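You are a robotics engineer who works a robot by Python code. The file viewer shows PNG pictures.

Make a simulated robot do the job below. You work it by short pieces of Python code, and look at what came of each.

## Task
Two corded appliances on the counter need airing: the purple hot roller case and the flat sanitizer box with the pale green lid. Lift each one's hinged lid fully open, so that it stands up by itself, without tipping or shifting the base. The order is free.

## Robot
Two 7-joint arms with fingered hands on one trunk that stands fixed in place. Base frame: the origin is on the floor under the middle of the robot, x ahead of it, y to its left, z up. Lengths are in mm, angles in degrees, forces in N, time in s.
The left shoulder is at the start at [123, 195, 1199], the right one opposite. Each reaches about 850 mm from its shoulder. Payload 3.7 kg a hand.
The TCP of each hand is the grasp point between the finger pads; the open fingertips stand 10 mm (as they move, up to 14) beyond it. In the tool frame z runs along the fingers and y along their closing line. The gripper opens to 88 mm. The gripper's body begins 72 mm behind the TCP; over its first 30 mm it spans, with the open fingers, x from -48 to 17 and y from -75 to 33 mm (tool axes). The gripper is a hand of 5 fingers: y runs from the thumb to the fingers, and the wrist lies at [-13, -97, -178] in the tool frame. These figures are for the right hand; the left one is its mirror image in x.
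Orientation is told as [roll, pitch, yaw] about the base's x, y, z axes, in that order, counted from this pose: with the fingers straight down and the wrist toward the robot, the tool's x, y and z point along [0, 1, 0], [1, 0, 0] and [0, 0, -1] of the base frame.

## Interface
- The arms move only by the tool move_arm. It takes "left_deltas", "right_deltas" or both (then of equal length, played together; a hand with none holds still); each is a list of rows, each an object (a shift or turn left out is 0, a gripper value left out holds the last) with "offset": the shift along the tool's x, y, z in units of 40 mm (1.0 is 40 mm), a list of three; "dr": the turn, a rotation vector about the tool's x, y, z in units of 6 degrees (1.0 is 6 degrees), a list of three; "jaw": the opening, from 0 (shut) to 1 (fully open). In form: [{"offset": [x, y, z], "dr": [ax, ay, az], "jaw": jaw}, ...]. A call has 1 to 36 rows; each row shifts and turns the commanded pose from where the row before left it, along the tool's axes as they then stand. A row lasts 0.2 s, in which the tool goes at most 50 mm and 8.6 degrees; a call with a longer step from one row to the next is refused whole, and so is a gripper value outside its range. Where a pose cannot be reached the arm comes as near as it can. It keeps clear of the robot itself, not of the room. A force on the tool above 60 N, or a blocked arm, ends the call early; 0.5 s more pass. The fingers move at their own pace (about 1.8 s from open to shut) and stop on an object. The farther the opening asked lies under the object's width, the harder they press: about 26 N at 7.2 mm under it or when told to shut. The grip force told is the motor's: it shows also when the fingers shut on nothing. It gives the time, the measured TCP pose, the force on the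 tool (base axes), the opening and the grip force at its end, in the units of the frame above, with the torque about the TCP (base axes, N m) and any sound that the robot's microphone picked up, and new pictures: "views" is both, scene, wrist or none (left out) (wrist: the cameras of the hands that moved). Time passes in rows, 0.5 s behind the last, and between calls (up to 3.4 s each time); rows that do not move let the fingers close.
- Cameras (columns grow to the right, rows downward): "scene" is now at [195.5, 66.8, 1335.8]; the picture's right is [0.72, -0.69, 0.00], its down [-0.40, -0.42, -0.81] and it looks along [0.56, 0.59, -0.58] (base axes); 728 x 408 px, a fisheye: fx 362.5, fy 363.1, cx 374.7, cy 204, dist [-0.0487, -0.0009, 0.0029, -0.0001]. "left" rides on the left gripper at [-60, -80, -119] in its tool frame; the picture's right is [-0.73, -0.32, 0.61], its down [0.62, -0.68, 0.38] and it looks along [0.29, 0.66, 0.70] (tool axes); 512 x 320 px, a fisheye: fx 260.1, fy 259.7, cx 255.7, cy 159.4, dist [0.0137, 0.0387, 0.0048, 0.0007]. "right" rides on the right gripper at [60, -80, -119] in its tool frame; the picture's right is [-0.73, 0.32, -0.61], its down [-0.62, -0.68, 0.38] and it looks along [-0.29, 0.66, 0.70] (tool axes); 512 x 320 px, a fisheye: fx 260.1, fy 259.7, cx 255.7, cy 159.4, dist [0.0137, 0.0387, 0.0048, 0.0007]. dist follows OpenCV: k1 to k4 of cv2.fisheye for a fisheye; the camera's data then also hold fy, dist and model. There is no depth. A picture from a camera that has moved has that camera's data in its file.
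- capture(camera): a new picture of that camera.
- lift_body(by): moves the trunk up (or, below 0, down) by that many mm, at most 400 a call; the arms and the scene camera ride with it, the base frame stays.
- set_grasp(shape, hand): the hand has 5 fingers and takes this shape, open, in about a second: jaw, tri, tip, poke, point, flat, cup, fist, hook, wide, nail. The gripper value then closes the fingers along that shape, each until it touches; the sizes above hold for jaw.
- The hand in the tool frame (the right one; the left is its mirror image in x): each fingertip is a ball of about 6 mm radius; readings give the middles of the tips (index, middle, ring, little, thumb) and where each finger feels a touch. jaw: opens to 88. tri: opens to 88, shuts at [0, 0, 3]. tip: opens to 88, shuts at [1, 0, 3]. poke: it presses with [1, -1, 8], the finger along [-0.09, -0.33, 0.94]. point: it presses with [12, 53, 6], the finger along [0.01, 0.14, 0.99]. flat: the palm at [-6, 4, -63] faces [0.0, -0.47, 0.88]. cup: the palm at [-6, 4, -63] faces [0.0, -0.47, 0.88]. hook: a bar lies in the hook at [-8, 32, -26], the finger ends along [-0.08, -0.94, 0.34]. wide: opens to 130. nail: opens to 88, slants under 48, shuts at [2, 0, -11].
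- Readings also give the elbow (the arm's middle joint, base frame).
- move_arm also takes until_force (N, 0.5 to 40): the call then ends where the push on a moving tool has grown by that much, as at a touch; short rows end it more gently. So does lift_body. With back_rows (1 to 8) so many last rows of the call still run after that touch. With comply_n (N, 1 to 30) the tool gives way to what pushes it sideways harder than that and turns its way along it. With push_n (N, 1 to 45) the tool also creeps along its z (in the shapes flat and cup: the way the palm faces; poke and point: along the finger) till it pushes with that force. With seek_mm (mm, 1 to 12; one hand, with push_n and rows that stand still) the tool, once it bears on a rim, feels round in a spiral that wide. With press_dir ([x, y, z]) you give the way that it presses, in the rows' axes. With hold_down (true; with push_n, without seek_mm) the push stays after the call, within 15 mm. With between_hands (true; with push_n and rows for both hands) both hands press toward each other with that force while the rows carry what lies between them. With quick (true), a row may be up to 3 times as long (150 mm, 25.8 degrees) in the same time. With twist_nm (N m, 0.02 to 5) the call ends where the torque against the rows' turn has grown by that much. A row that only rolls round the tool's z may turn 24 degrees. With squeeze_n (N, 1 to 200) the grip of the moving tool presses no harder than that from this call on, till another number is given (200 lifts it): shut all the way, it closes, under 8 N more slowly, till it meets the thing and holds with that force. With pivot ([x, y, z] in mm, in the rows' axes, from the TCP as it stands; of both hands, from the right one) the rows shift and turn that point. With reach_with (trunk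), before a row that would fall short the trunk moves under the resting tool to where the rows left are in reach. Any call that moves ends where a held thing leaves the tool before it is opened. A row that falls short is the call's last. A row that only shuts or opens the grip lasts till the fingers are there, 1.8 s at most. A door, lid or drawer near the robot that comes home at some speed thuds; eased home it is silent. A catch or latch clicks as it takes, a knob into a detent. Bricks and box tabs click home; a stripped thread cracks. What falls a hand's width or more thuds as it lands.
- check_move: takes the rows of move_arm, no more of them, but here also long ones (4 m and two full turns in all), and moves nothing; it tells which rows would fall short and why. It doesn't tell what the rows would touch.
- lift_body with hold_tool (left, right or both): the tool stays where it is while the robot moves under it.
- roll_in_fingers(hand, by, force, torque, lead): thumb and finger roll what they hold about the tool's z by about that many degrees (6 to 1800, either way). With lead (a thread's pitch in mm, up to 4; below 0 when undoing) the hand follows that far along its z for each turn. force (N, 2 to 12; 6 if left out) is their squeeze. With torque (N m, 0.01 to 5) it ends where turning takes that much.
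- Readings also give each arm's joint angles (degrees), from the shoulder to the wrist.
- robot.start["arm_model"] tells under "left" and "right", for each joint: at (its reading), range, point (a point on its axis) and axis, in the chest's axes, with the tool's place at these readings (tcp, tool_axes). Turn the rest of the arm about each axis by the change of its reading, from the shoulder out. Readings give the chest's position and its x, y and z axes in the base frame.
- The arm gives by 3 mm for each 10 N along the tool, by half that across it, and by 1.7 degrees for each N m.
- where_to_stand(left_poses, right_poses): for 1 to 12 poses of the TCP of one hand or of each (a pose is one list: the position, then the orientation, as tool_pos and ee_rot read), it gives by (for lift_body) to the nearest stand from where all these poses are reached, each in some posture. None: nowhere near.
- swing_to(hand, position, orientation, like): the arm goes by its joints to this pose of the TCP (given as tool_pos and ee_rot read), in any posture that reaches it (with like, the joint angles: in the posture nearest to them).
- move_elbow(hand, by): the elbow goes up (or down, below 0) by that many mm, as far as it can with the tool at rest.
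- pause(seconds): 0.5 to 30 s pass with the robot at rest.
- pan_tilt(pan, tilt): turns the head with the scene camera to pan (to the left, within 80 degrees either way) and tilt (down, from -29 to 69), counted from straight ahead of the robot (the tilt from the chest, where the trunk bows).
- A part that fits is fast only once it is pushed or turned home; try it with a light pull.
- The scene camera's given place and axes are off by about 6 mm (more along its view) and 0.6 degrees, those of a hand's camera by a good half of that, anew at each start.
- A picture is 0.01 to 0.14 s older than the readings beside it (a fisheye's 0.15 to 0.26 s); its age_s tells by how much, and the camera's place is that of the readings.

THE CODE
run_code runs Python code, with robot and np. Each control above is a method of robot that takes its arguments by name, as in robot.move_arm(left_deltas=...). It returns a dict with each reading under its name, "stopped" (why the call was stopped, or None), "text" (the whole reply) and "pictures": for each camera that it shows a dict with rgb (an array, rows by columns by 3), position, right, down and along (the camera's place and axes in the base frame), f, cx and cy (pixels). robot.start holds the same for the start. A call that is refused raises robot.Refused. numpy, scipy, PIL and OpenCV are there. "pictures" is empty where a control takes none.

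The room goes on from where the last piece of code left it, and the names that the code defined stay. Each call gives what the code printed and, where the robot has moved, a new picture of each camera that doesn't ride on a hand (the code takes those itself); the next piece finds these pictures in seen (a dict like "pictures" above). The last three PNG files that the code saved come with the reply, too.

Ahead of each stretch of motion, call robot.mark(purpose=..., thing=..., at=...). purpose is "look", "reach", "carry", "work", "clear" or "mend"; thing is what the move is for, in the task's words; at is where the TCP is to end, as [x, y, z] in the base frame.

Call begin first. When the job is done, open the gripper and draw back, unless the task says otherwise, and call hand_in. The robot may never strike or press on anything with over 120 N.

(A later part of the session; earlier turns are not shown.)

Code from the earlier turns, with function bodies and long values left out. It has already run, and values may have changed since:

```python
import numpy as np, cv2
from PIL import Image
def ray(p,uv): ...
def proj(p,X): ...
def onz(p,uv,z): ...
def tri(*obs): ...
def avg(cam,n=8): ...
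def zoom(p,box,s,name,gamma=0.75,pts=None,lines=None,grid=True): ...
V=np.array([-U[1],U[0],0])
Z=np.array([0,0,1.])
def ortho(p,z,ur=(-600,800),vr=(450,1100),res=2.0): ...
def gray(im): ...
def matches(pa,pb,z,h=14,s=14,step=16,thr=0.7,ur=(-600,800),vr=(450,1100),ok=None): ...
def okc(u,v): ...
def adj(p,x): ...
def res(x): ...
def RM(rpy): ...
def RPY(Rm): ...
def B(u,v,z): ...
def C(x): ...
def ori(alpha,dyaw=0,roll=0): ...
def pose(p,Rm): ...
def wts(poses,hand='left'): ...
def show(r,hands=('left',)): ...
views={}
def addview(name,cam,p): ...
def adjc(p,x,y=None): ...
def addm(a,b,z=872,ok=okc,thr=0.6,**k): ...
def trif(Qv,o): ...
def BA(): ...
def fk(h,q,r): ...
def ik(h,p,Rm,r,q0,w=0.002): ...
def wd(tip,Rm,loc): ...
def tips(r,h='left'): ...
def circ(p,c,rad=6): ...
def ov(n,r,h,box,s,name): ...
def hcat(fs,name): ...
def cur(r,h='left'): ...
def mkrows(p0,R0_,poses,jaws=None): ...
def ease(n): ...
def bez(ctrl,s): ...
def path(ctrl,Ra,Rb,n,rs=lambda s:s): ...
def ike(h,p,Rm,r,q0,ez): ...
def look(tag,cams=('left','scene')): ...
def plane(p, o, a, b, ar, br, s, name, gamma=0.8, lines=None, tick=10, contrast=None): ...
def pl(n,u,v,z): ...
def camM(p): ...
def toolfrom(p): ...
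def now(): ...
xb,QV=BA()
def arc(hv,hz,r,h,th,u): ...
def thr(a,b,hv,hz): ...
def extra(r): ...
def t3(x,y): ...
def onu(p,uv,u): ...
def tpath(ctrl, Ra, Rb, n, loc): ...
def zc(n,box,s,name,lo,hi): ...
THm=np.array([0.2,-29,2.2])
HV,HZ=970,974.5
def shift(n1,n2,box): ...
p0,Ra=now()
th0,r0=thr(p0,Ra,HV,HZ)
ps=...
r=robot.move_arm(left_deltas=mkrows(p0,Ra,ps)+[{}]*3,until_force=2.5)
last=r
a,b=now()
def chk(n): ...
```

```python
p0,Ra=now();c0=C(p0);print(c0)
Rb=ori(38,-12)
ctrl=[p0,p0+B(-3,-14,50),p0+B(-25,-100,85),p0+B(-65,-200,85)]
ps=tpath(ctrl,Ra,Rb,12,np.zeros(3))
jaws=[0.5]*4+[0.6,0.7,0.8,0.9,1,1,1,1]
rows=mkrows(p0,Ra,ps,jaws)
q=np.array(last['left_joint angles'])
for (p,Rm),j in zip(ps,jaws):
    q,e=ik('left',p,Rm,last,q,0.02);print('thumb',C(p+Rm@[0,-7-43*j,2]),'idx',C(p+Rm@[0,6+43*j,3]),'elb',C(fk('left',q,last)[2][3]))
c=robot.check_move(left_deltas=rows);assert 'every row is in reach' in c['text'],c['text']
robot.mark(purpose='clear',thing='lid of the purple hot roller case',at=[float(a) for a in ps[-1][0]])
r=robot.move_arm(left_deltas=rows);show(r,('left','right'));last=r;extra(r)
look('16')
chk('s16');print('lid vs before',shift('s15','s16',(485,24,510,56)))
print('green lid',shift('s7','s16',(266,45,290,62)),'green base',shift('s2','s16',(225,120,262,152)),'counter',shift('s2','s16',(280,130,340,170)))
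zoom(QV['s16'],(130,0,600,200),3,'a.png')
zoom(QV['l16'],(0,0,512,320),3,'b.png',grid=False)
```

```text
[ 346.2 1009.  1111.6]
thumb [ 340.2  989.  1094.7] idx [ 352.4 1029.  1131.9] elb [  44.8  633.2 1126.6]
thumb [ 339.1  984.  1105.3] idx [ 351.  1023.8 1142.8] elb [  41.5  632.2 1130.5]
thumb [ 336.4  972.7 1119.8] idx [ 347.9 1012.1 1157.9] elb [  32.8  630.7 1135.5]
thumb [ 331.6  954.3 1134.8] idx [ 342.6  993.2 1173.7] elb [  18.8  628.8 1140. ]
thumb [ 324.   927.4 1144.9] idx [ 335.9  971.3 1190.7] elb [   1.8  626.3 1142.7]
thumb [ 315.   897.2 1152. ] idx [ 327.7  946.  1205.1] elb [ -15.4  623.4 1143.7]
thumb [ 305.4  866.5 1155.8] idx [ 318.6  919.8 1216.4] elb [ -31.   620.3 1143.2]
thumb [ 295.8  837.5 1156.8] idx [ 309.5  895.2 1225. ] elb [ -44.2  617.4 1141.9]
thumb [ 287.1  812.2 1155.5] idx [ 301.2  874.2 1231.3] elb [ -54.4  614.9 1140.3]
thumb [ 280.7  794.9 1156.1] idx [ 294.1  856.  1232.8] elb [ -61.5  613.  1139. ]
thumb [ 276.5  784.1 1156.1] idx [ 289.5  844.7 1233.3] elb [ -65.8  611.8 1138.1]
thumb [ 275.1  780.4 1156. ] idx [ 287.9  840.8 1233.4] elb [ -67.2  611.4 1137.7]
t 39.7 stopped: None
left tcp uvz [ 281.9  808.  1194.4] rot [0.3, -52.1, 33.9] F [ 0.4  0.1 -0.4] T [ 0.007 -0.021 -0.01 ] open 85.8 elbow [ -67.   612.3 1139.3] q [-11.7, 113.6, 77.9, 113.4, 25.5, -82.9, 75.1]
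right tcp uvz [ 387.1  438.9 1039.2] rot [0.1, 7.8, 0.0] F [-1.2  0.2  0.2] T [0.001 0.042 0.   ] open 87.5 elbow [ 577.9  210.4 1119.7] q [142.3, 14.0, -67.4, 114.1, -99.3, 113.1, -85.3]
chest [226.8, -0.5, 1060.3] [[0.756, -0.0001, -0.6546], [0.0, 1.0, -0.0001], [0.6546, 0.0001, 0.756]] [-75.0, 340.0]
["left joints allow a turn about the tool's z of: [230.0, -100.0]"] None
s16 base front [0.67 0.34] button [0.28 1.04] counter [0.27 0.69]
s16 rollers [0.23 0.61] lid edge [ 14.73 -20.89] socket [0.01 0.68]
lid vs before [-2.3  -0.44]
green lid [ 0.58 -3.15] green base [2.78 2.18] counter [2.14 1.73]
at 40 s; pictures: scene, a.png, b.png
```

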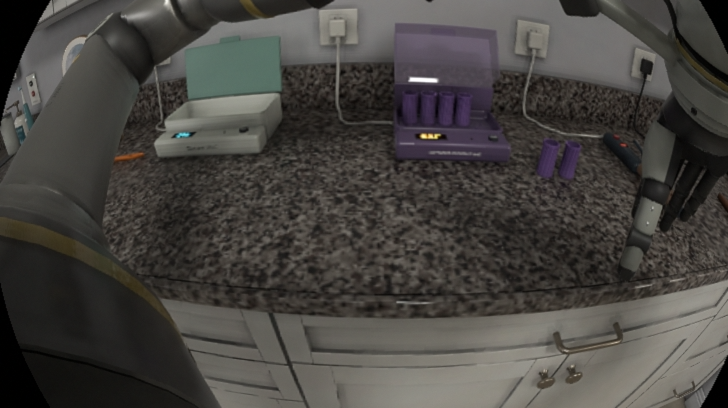

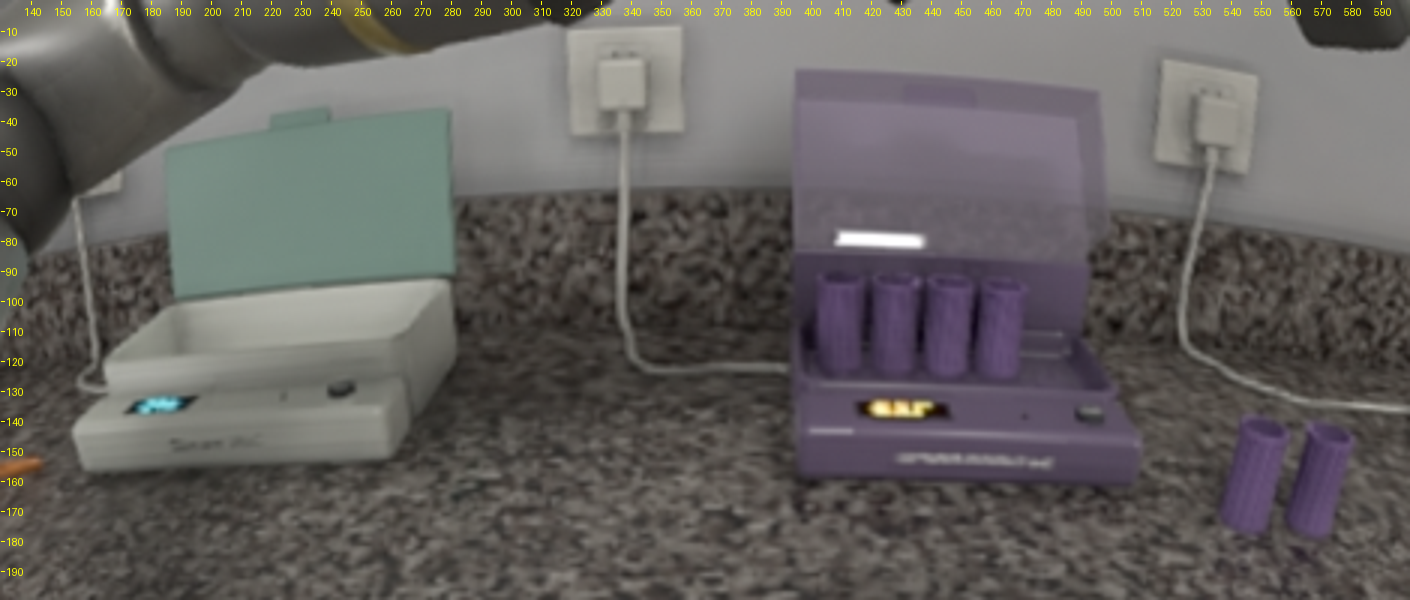

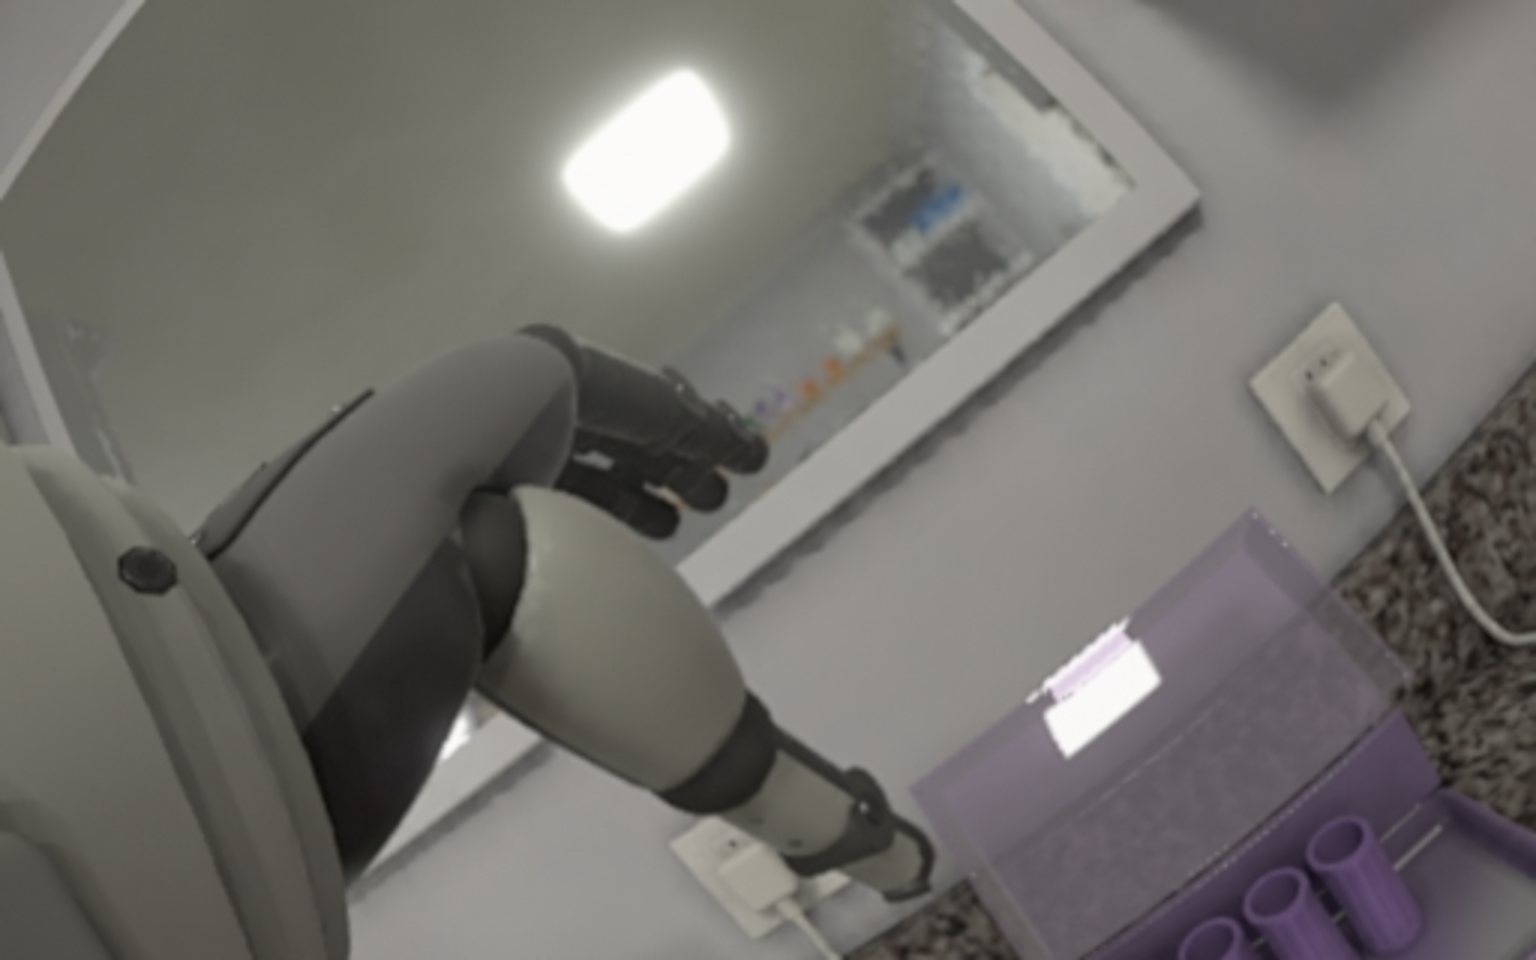

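```python
look('17')
for n in('s16','s17'):
    print(n,'purple lid corner vs s16',shift('s16',n,(485,22,505,45)),'green lid corner vs s16',shift('s16',n,(268,28,290,48)))
for nm,box,ref in [('green base',(165,136,262,158),(165,162,262,185)),('purple base',(400,139,512,164),(400,166,512,190)),('loose rollers',(535,138,585,180),(535,182,585,205))]:
    print(nm,shift('s2','s17',box),'counter beside it',shift('s2','s17',ref))
x=trif(QV,{'l17':t3(1254,507),'s17':(495.7,29.8)});c=C(x);print('purple skirt corner',c,'lid angle ~',np.degrees(np.arctan2(c[2]-972,970-c[1]))+24.5)
a=np.vstack([views['s2'][1]['rgb'][:220],views['s17'][1]['rgb'][:220]])
Image.fromarray(((a/255)**.75*255).astype(np.uint8)).resize((1456,880),Image.LANCZOS).save('a.png')
```

```text
s16 purple lid corner vs s16 [0. 0.] green lid corner vs s16 [0. 0.]
s17 purple lid corner vs s16 [0. 0.] green lid corner vs s16 [ 0. -0.]
green base [2.88 1.23] counter beside it [2.62 1.45]
purple base [1.05 2.01] counter beside it [1.12 1.84]
loose rollers [0.08 1.84] counter beside it [0.05 1.73]
purple skirt corner [ 437.2  976.3 1090.5] lid angle ~ 117.543239682827
at 40 s; pictures: a.png
```

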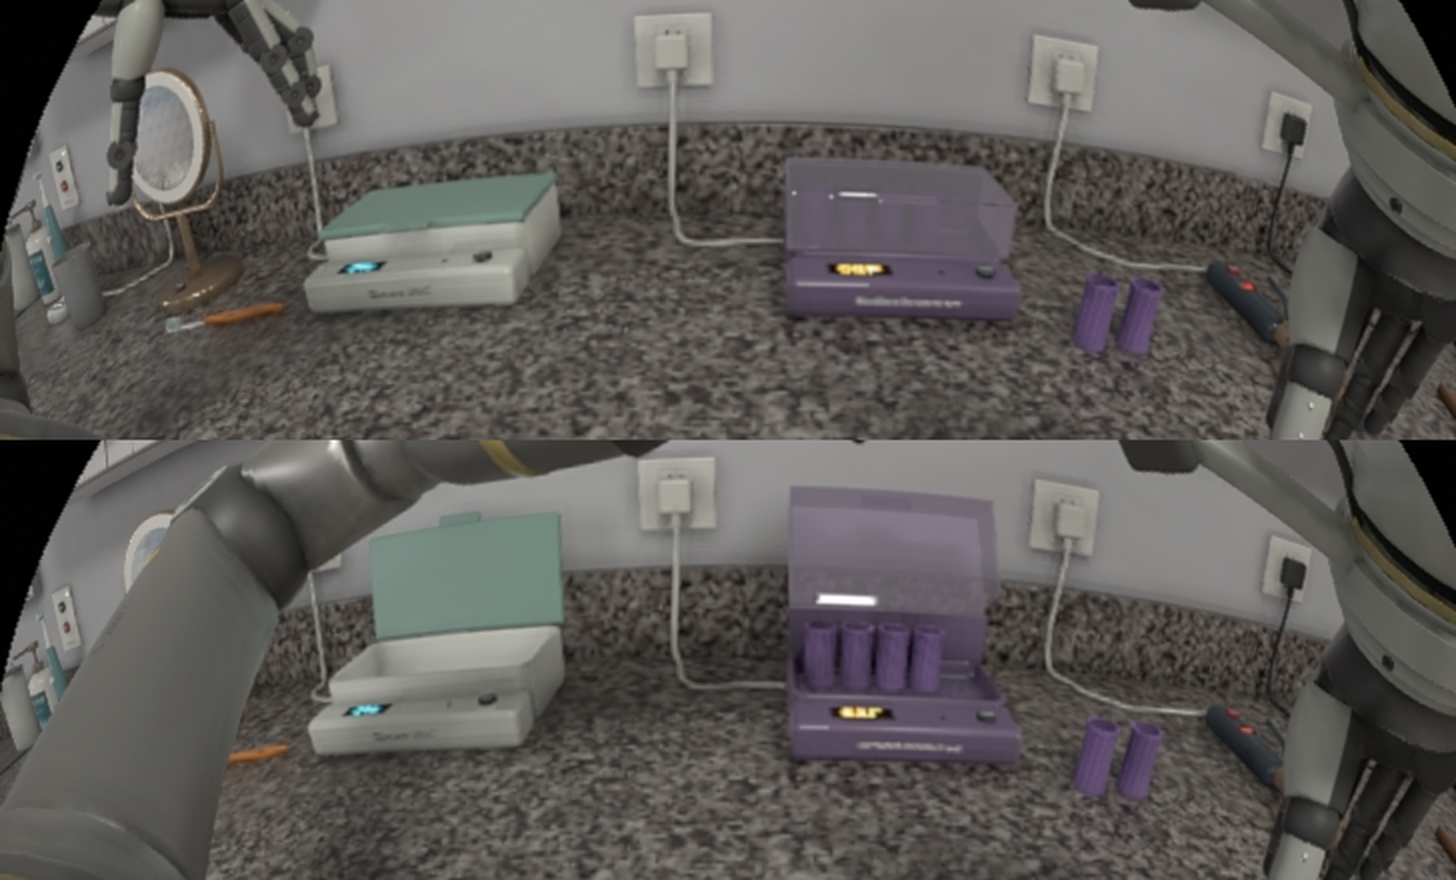

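Request:
hand_in()

```text
Handed in.
```

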